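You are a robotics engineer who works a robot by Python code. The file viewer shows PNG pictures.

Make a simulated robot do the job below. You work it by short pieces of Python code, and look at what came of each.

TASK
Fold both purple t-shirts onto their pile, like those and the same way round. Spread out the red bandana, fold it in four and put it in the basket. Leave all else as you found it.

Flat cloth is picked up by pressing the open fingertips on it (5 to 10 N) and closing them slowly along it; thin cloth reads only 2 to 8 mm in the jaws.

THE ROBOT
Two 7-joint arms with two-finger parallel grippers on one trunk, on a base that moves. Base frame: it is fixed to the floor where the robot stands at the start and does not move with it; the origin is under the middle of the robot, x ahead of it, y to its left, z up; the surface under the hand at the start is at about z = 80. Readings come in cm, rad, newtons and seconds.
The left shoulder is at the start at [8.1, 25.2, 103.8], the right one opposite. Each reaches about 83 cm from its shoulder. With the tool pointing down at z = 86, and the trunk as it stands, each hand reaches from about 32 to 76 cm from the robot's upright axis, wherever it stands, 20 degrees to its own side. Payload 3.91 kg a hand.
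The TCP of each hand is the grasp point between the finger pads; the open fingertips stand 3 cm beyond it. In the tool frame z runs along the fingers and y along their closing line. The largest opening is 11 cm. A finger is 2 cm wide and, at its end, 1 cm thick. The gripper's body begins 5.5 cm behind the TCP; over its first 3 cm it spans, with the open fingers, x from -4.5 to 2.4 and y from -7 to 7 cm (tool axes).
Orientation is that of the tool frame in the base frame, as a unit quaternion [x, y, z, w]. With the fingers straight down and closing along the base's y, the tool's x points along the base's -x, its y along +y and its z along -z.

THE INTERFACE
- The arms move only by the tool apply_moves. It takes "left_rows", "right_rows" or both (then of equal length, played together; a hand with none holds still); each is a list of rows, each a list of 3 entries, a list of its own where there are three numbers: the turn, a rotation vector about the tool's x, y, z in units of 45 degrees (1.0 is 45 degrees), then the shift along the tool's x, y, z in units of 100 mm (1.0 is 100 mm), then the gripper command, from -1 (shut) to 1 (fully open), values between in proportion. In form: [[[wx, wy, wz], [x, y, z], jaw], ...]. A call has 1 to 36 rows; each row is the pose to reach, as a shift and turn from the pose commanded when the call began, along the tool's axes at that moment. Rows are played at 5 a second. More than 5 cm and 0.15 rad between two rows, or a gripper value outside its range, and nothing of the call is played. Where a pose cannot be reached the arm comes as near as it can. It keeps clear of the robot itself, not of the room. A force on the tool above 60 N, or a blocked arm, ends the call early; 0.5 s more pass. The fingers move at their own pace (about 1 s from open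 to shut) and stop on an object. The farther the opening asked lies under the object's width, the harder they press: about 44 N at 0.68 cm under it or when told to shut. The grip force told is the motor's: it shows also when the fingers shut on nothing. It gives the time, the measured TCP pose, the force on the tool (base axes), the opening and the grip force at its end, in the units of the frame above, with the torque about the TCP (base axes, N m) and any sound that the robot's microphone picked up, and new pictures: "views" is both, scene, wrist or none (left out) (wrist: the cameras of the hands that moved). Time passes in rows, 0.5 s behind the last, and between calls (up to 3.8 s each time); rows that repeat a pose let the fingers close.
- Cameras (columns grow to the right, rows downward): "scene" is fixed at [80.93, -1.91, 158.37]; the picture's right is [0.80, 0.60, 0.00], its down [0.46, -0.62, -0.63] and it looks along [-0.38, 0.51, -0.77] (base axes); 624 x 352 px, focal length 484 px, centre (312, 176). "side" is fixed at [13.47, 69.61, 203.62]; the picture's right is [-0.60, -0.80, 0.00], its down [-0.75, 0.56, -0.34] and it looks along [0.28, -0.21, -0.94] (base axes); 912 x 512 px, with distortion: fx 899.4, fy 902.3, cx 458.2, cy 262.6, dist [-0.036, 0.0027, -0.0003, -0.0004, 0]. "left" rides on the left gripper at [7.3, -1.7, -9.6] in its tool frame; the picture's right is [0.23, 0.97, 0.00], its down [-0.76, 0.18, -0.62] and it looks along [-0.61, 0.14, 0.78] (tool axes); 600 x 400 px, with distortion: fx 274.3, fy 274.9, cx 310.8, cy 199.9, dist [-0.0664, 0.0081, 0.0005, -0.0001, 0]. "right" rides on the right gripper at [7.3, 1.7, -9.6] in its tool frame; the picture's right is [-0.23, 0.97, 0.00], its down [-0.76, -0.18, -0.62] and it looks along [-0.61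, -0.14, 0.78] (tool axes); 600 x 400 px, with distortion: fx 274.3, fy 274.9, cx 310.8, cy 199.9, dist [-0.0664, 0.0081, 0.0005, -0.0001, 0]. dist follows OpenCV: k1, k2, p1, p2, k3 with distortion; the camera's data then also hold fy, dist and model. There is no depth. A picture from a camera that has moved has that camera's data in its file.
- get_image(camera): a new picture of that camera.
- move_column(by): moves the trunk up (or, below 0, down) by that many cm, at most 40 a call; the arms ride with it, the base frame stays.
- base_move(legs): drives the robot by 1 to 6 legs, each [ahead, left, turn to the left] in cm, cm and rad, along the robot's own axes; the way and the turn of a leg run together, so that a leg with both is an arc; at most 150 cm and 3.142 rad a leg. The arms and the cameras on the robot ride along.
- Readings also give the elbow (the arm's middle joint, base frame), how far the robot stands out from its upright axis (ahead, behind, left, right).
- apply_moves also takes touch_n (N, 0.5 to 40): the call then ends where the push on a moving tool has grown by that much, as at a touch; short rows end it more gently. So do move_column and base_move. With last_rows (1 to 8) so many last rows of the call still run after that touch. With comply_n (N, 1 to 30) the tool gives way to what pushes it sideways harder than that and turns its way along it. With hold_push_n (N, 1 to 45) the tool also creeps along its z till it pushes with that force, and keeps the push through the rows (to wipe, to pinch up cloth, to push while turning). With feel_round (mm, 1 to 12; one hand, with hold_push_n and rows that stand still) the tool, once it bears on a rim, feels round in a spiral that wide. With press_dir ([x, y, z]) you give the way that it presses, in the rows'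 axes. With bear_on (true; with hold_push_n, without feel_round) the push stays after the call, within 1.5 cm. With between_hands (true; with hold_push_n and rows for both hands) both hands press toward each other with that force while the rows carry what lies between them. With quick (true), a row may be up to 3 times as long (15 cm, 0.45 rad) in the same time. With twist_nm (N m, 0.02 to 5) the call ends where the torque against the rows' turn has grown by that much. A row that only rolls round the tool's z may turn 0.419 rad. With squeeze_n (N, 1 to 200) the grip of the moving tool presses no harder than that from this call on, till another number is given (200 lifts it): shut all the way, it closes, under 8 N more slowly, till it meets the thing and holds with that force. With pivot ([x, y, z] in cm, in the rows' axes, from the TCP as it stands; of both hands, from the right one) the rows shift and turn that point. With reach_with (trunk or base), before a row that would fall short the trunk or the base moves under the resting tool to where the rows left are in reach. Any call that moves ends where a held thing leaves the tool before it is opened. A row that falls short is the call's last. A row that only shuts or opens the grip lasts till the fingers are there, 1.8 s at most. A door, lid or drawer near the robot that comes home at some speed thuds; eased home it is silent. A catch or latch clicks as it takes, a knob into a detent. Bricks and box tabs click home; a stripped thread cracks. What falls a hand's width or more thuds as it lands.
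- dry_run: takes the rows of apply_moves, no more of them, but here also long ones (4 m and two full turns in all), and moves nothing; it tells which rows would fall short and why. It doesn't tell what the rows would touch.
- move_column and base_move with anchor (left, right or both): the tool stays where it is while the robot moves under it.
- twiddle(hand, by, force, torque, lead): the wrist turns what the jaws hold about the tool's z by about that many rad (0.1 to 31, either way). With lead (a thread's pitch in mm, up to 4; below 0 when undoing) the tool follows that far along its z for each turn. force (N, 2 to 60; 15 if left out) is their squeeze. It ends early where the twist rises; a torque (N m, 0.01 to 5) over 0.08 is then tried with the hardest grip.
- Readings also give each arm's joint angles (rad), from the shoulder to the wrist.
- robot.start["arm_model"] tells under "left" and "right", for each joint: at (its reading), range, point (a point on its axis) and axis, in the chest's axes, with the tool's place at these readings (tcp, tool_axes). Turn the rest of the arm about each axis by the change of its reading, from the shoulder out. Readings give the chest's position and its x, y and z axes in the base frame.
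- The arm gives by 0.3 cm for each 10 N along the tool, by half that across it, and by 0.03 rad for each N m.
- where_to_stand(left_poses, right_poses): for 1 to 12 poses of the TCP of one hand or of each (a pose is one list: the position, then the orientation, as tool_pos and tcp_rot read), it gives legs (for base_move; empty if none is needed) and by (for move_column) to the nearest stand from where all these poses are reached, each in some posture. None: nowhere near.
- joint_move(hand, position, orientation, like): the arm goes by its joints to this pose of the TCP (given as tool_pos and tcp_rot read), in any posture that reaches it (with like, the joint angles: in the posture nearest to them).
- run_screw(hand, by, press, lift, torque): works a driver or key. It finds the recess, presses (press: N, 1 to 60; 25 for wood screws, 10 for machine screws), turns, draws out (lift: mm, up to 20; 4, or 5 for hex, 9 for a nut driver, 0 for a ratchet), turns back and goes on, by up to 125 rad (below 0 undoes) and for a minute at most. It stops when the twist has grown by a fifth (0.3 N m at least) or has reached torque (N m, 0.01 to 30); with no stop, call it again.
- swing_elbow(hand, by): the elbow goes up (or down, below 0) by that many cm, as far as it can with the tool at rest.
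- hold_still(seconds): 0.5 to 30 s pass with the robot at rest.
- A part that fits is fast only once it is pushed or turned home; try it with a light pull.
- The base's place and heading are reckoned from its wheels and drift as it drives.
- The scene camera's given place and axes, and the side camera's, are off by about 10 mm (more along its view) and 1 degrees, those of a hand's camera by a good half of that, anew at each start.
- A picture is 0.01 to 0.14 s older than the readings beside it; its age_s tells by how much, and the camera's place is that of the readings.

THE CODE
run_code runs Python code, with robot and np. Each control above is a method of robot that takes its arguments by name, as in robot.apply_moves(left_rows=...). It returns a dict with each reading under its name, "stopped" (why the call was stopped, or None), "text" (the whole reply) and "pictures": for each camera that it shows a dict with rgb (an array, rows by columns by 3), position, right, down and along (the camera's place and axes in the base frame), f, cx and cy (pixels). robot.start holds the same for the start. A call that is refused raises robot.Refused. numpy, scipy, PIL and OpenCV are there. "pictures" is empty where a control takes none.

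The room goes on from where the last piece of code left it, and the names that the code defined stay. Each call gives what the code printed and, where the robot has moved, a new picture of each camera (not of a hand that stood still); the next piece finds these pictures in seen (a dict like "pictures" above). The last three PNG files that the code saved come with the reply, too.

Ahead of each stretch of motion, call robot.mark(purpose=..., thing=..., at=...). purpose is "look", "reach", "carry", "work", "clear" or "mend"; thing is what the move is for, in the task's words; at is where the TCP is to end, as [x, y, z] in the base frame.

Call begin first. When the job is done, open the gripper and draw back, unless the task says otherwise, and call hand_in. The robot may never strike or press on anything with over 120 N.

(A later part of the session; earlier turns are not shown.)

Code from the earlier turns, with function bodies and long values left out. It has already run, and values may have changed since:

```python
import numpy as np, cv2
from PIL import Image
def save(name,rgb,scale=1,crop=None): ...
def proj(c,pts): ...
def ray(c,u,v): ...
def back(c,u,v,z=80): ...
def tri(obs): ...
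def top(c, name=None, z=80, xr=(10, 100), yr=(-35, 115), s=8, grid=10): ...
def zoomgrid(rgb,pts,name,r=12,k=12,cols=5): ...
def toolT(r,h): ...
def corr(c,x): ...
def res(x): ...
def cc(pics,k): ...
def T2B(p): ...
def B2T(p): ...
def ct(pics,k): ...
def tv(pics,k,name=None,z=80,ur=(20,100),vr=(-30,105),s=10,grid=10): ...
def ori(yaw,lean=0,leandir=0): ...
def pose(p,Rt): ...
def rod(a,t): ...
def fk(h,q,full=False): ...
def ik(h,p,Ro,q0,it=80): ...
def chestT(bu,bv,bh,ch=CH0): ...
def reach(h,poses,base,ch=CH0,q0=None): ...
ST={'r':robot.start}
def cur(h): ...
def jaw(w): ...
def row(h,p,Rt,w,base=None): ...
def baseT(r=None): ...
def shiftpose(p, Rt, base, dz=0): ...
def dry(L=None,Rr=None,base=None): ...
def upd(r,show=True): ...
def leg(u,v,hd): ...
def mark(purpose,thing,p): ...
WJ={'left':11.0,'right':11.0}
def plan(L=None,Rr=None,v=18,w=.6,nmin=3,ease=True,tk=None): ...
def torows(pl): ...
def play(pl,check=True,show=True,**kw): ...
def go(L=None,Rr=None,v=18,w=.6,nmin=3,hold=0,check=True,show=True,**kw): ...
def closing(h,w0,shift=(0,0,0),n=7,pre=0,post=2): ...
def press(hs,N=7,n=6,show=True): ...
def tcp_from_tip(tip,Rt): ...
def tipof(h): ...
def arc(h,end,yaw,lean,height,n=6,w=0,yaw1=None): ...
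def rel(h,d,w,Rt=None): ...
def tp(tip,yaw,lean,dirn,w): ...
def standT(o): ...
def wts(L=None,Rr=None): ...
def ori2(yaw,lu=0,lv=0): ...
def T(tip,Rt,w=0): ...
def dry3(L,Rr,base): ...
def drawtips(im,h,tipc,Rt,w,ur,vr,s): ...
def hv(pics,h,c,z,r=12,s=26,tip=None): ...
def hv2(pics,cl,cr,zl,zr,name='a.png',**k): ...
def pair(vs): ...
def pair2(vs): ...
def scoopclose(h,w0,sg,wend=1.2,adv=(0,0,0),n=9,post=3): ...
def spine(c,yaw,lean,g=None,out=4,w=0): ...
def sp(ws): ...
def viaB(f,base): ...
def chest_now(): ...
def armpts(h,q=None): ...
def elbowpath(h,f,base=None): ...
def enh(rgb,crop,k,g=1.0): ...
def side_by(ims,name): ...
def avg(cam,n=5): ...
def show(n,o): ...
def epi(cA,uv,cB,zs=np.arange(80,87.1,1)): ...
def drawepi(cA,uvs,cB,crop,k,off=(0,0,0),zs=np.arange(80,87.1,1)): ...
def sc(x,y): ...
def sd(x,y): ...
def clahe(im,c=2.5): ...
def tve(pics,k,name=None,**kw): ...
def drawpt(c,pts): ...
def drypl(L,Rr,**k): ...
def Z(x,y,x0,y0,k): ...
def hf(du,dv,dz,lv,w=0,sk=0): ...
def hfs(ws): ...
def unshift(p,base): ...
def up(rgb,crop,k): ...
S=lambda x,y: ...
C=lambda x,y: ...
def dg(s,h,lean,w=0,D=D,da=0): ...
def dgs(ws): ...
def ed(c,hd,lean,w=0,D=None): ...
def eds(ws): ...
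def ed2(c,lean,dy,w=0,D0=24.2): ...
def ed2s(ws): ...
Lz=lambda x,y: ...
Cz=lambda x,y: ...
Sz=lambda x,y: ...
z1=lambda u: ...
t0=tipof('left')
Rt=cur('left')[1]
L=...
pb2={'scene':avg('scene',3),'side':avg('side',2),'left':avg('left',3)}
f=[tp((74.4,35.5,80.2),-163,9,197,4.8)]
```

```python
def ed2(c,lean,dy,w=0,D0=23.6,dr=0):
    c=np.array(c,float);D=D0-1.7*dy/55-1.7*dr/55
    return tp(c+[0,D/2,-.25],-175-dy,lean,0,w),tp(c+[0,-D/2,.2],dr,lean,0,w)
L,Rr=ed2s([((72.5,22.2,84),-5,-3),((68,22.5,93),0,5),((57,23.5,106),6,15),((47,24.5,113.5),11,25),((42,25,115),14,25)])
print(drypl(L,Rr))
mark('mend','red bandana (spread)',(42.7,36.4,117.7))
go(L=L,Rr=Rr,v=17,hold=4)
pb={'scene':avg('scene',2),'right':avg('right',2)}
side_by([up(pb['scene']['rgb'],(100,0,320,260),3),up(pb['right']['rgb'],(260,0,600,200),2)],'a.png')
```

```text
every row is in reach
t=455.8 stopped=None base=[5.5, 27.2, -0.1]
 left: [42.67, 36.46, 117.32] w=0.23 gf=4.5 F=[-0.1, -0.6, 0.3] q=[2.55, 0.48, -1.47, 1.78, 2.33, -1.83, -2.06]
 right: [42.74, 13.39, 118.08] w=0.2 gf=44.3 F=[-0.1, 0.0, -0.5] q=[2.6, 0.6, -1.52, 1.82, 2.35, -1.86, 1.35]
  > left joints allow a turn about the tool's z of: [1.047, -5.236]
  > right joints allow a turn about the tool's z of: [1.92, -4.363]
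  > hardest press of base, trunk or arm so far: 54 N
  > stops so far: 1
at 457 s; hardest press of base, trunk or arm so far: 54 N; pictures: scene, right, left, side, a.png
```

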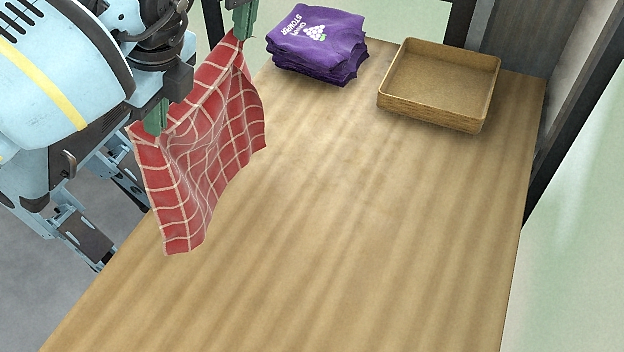

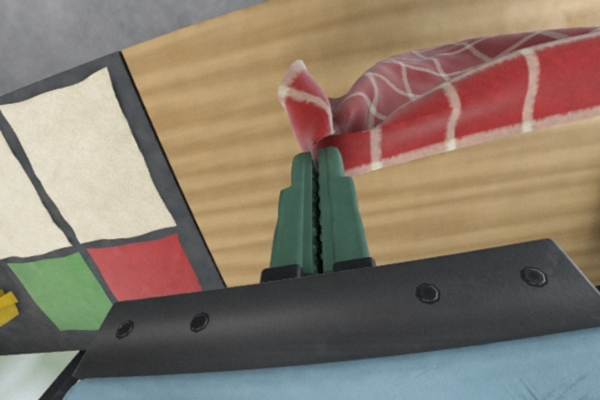

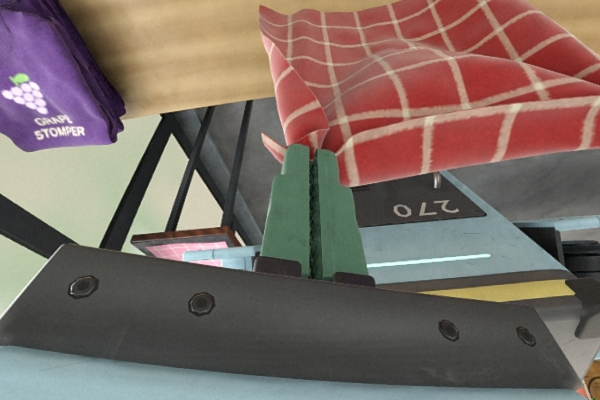

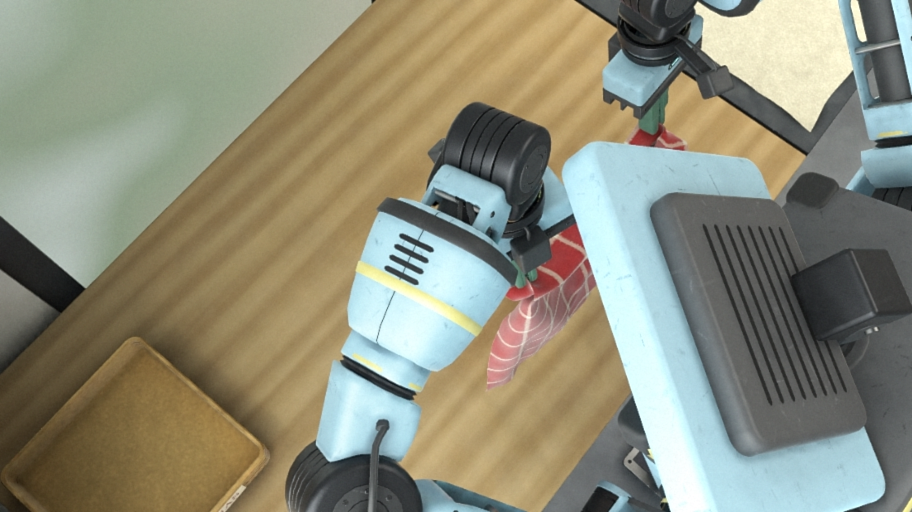

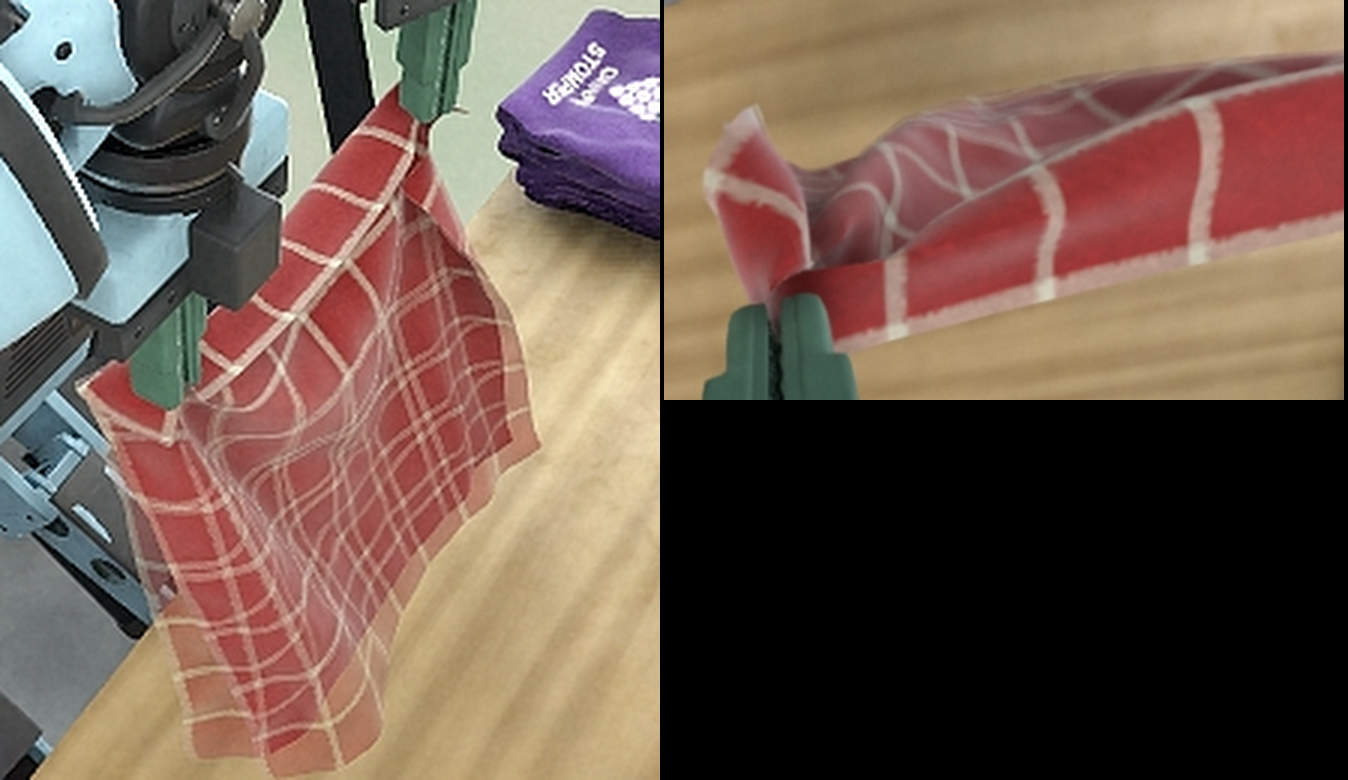

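```python
L,Rr=ed2s([((42.3,25,112.5),14,22,0,24),((44,25,109),14,18,0,24),((50,25,103),10,12,0,24),((60,25,93),5,6,0,24),((68.5,25,84.6),-2,3,0,24),((72.8,25,81.2),-5,3,0,24)])
print(drypl(L,Rr,v=12))
mark('work','red bandana (spread)',(72.5,37,84))
go(L=L,Rr=Rr,v=12,hold=1)
pb={'scene':avg('scene',3),'side':avg('side',3)}
side_by([np.array(tv(pb,k,z=80.1,ur=(28,82),vr=(-2,50),s=13,grid=5)) for k in('scene','side')],'a.png')
```

```text
every row is in reach
t=465.6 stopped=None base=[5.5, 27.2, -0.1]
 left: [72.48, 36.91, 83.9] w=0.23 gf=5.2 F=[0.3, -0.8, 0.3] q=[1.97, 0.1, -1.81, 0.74, 1.65, -1.28, -2.45]
 right: [72.55, 13.06, 84.41] w=0.2 gf=44.3 F=[0.1, -0.5, -0.2] q=[1.98, 0.22, -1.78, 0.85, 1.61, -1.28, 0.64]
  > left joints allow a turn about the tool's z of: [0.524, -5.411]
  > right joints allow a turn about the tool's z of: [2.269, -3.491]
  > hardest press of base, trunk or arm so far: 54 N
  > stops so far: 1
at 466 s; hardest press of base, trunk or arm so far: 54 N; pictures: scene, right, left, side, a.png
```

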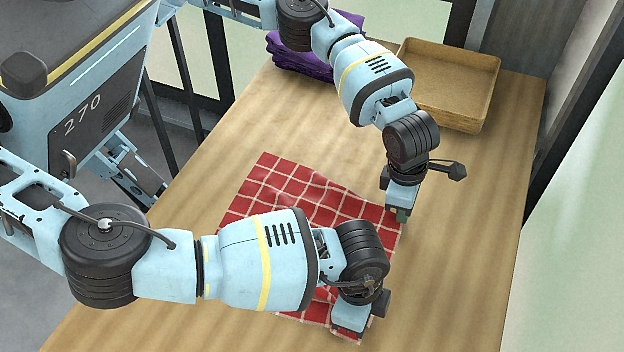

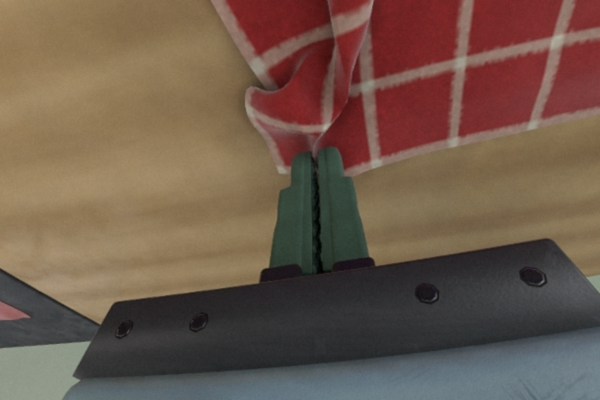

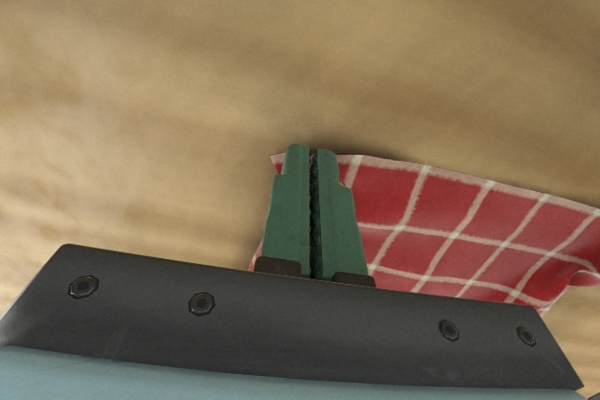

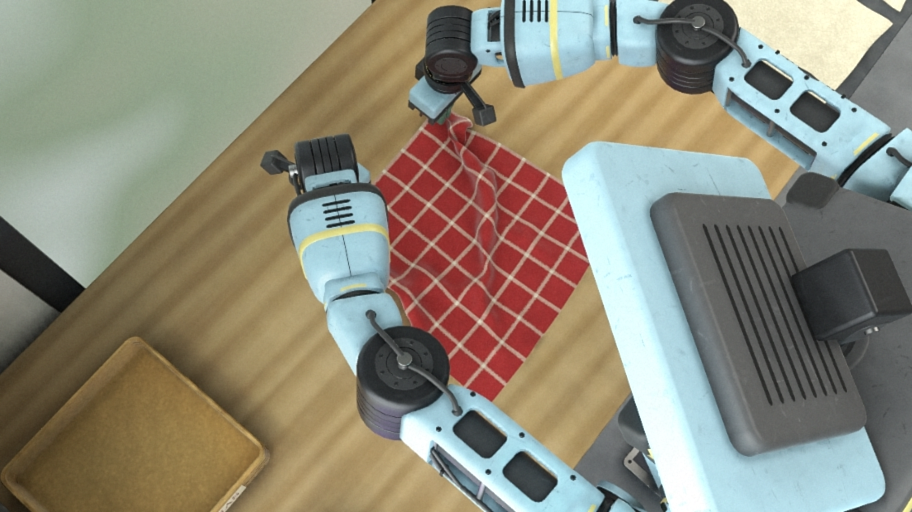

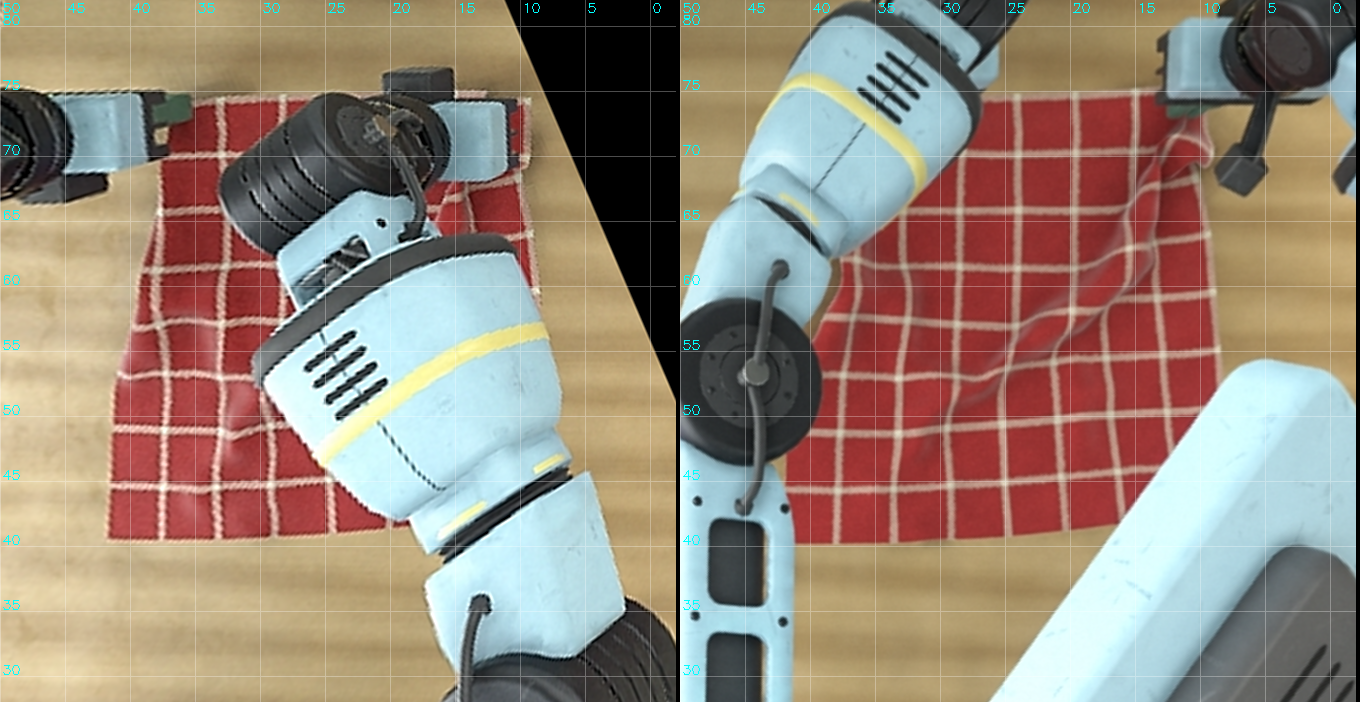

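```python
L=[tp((73.4,39.3,80.3),-178,7,180,0)];Rr=[tp((74.3,15.4,80.8),0,7,180,0)]
go(L=L,Rr=Rr,v=6,show=False)
press(['left','right'],3,7,show=False);print(tipof('left'),tipof('right'),ST['r']['left_force'],ST['r']['right_force'])
pl={}
for h,sg in(('left',1),('right',-1)):
    p,Rt=cur(h);n=7
    pl[h]=[(p+np.array([0,sg*2.1*i/n,0]),Rt,0.2+4.0*i/n) for i in range(1,n+1)]
    pl[h]+=[pl[h][-1]]
r=play(pl,check=False,hold_push_n=3)
pb={'scene':avg('scene',3),'side':avg('side',3)}
side_by([np.array(tv(pb,k,z=80.1,ur=(28,82),vr=(-2,50),s=13,grid=5)) for k in('scene','side')],'a.png')
```

```text
[73.53192068 39.3635805  79.60418228] [74.37980393 15.39114689 80.22254202] [0.4, -0.3, 1.7] [0.5, -0.7, 2.2]
t=470.6 stopped=None base=[5.5, 27.2, -0.1]
 left: [73.14, 41.29, 82.56] w=4.19 gf=1.0 F=[0.1, -2.5, 2.3] q=[1.96, 0.21, -1.81, 0.84, 1.6, -1.21, -2.46]
 right: [74.01, 13.33, 83.14] w=4.12 gf=0.0 F=[-0.5, 1.5, 2.0] q=[1.94, 0.16, -1.76, 0.74, 1.58, -1.25, 0.6]
  > left joints allow a turn about the tool's z of: [0.524, -5.411]
  > right joints allow a turn about the tool's z of: [2.269, -3.491]
  > hardest press of base, trunk or arm so far: 54 N
  > stops so far: 1
at 471 s; hardest press of base, trunk or arm so far: 54 N; pictures: scene, right, left, side, a.png
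```

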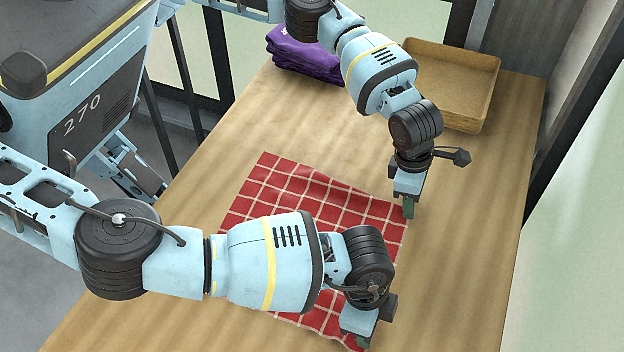

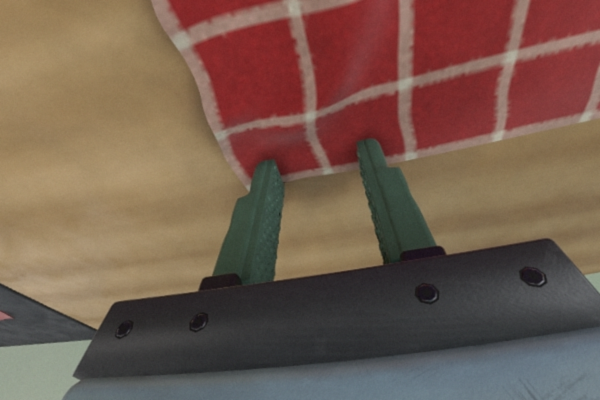

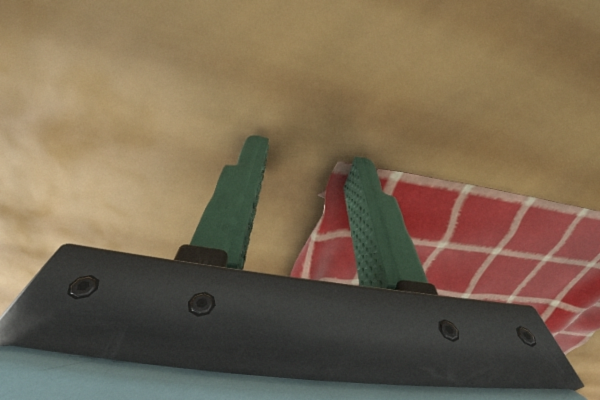

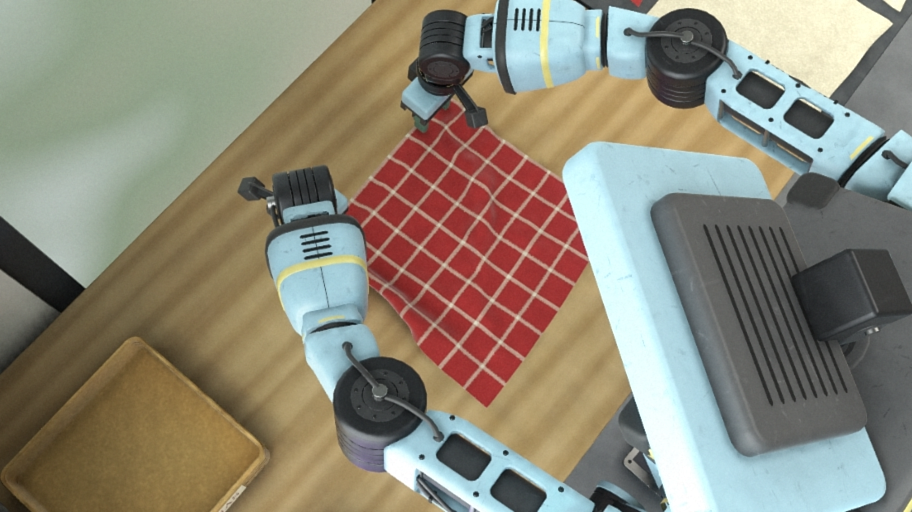

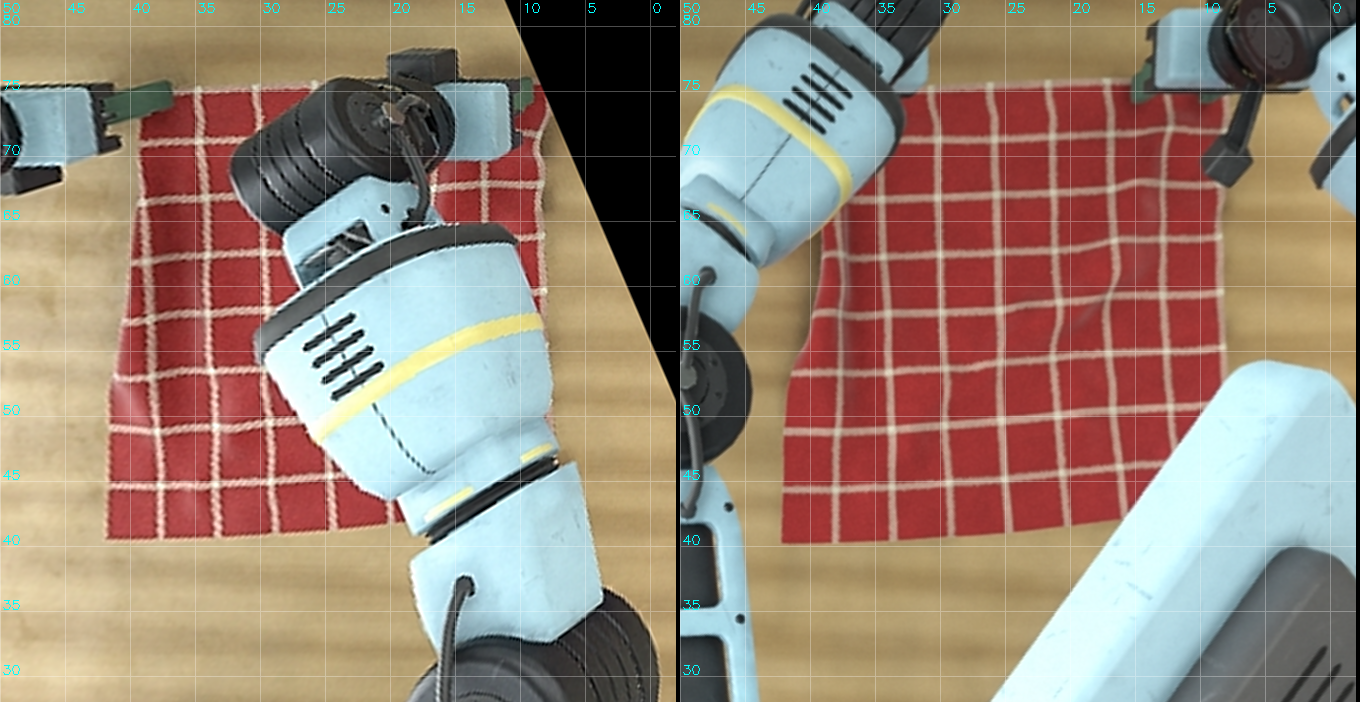

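```python
mark('clear','red bandana (spread)',(66,46,89))
L=[T(tipof('left')+[0,0.3,2],cur('left')[1],4.2),T((67,46,86),ori2(-115),4.6)]
Rr=[T(tipof('right')+[0,0,2],cur('right')[1],4.2),T((60,8,87),ori2(62),4.8)]
go(L=L,Rr=Rr,v=13,w=.8,hold=1)
pb={'scene':avg('scene',3),'side':avg('side',3),'left':avg('left',3),'right':avg('right',2)}
side_by([np.array(tv(pb,k,z=80.1,ur=(34,82),vr=(-2,50),s=13,grid=5)) for k in('scene','side')],'a.png')
Image.fromarray(up(pb['left']['rgb'],(100,100,600,290),3)).save('b.png')
```

```text
t=473.4 stopped=None base=[5.5, 27.2, -0.1]
 left: [66.99, 46.08, 88.93] w=4.46 gf=0.2 F=[-0.2, -0.5, 0.3] q=[2.08, 0.47, -1.79, 1.24, 1.66, -1.39, -1.24]
 right: [60.01, 7.92, 89.94] w=4.75 gf=0.1 F=[0.1, -0.0, -0.5] q=[2.1, 0.64, -1.76, 1.61, 1.6, -1.41, -0.11]
  > left joints allow a turn about the tool's z of: [1.745, -4.189]
  > right joints allow a turn about the tool's z of: [3.142, -2.793]
  > hardest press of base, trunk or arm so far: 54 N
  > stops so far: 1
at 473 s; hardest press of base, trunk or arm so far: 54 N; pictures: scene, right, left, side, a.png, b.png
```

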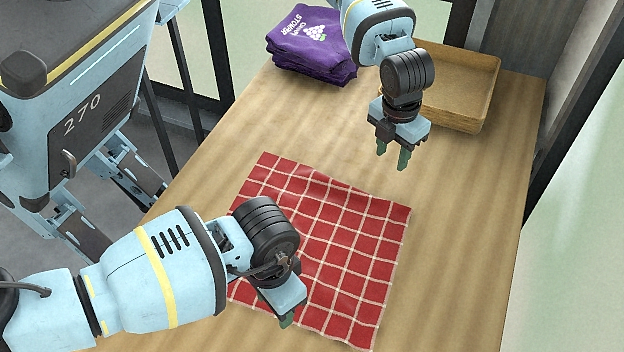

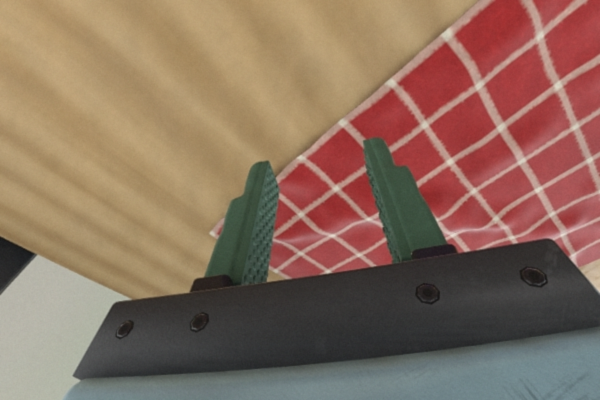

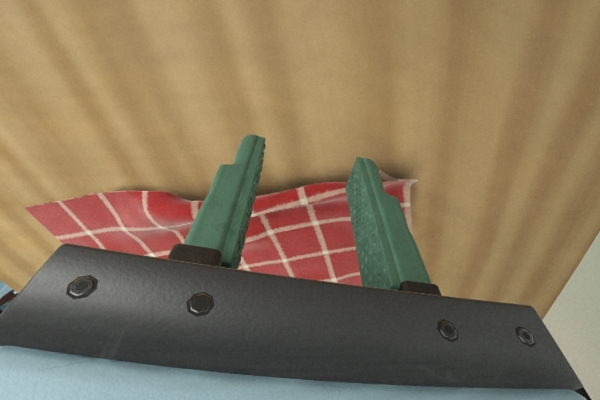

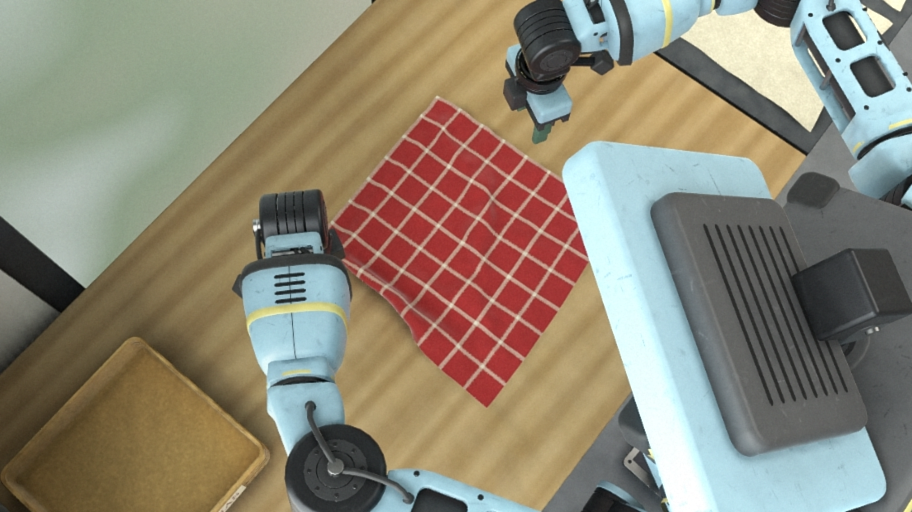

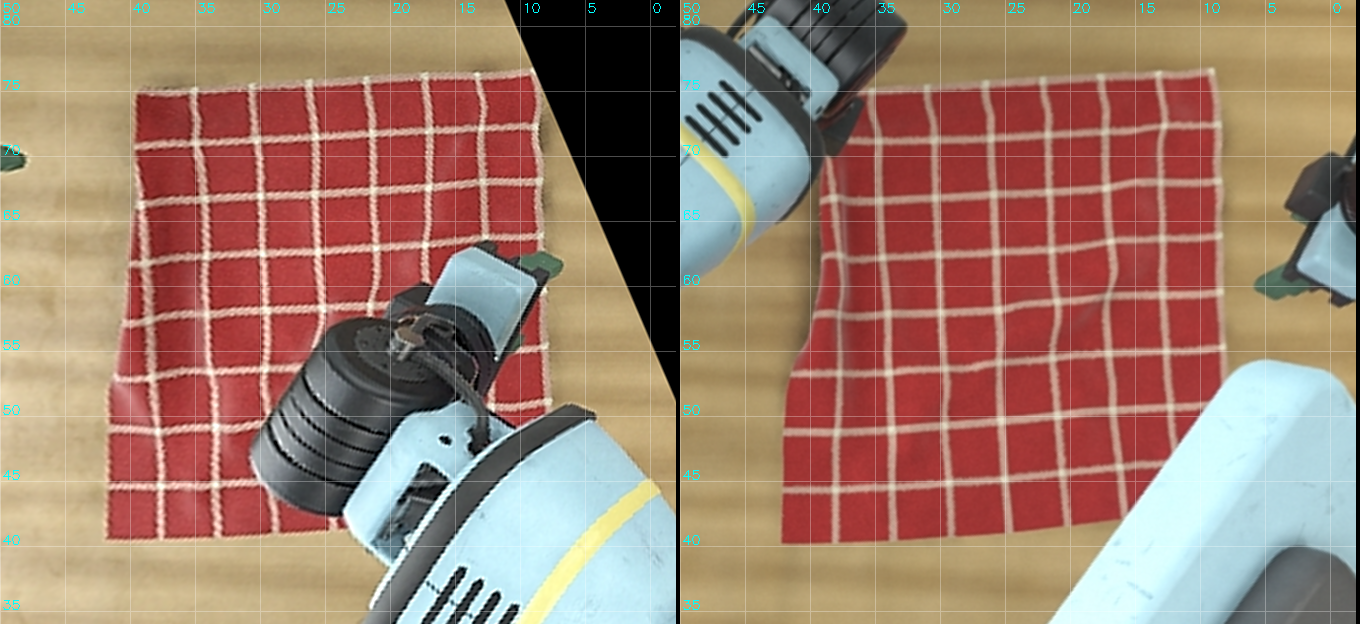

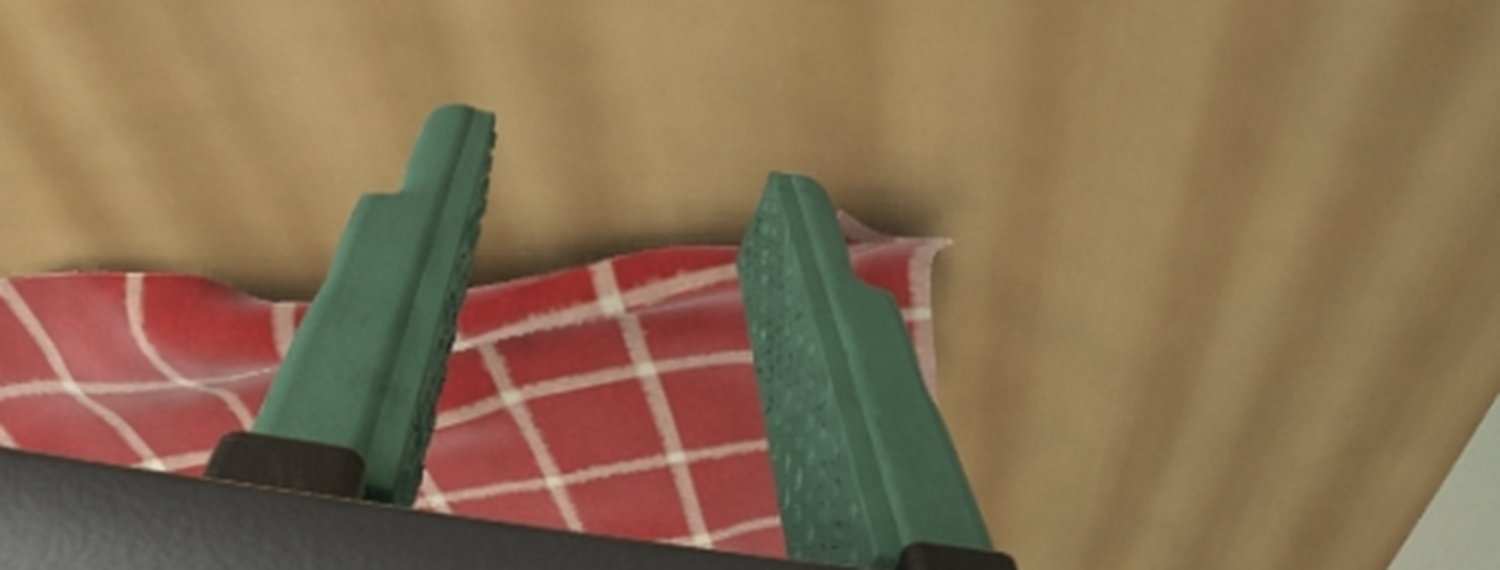

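```python
P={k:avg(k,4) for k in ['scene','side','left','right']}
Image.fromarray(P['side']['rgb']).save('a.png')
a=tv(P,'side',z=80.2,ur=(34,84),vr=(0,52),s=14,grid=5); b=tv(P,'scene',z=80.2,ur=(34,84),vr=(0,52),s=14,grid=5)
side_by([a,b],'b.png')
side_by([up(P['left']['rgb'],(0,0,600,400),2)],'c.png')
print(cur('left'),tipof('left'),tipof('right'),baseT(),WJ)
```

```text
(array([66.98831263, 46.07550077, 88.93      ]), Rotation.from_matrix(array([[ 0.41839706,  0.90825292,  0.00453164],
                            [ 0.90824505, -0.41841544,  0.00440957],
                            [ 0.00590111,  0.00227089, -0.99998001]]))) [67.00190754 46.08872947 85.93005997] [60.0160998   7.91639017 86.940006  ] (np.float64(5.545026832941422), np.float64(27.180021659703655), np.float64(-0.12090025539949037)) {'left': np.float64(4.6), 'right': np.float64(4.8)}
at 473 s; hardest press of base, trunk or arm so far: 54 N; pictures: a.png, b.png, c.png
```

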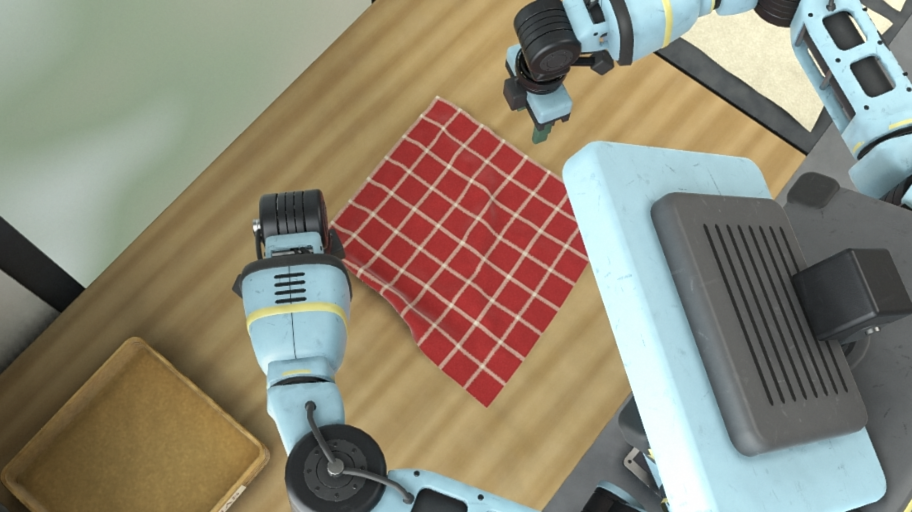

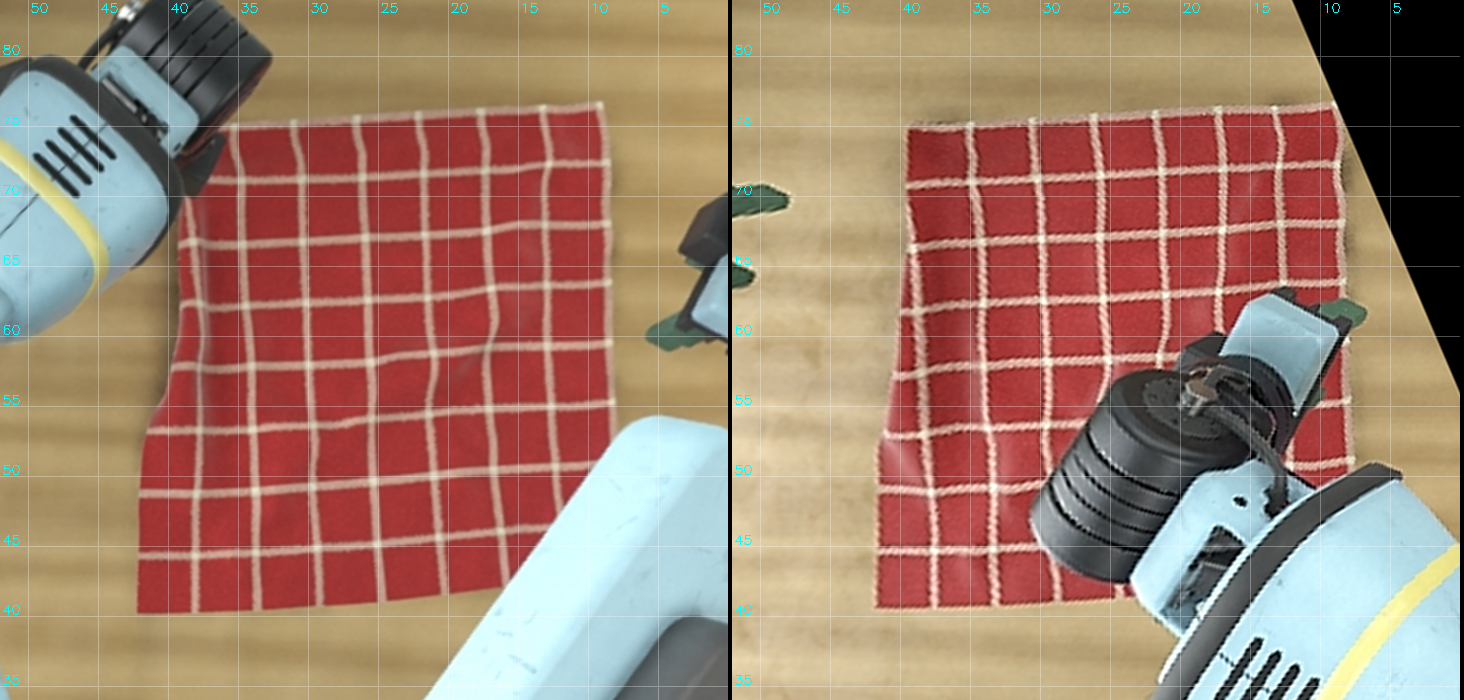

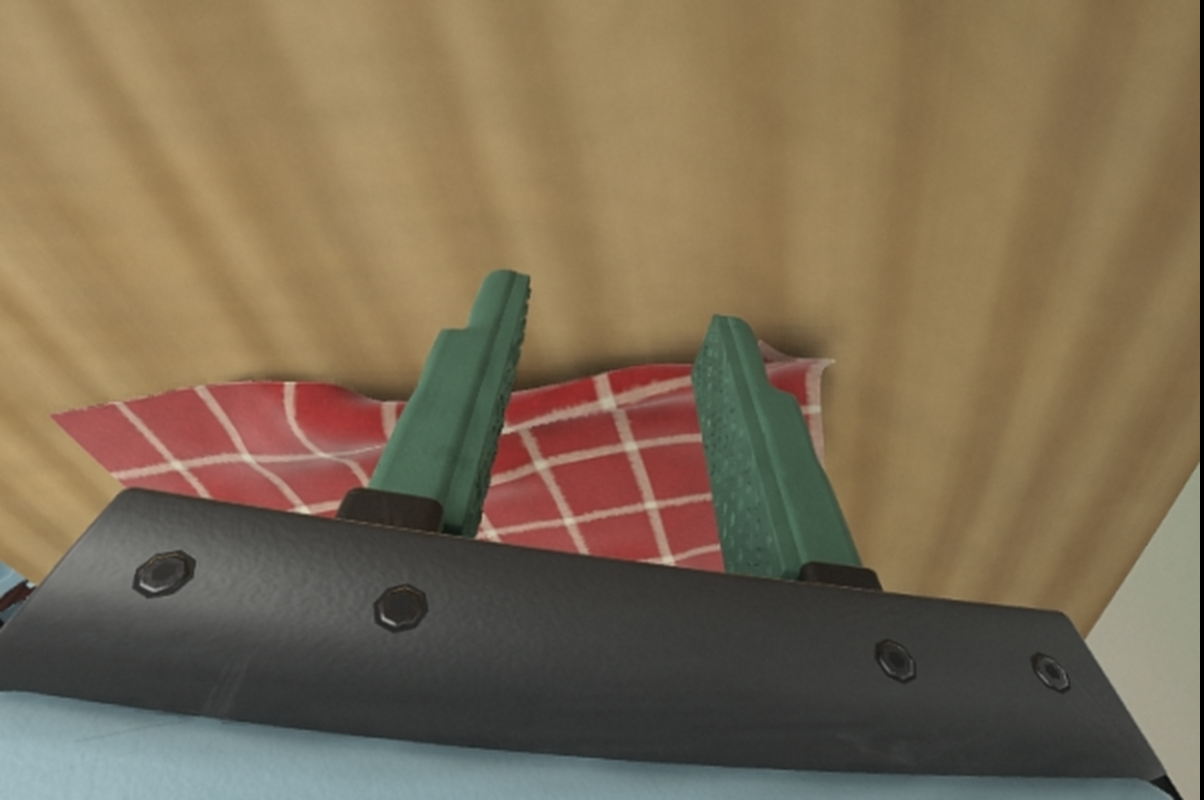

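```python
side_by([up(P['left']['rgb'],(130,140,440,290),5)],'a.png')
side_by([up(P['side']['rgb'],(320,200,460,380),6),up(P['scene']['rgb'],(180,60,400,260),4)],'b.png')
side_by([up(P['right']['rgb'],(0,0,600,400),2)],'c.png')
print(ct(P,'left')['position'],ct(P,'side')['position'],ct(P,'scene')['position'],ct(P,'right')['position'])
```

```text
[68.7737081  53.25648169 97.87356822] [ 29.3916569   64.28381811 202.92990976] [ 78.77899708 -21.01314725 158.96765113] [55.34589362  2.08623439 99.15508503]
at 473 s; hardest press of base, trunk or arm so far: 54 N; pictures: a.png, b.png, c.png
```

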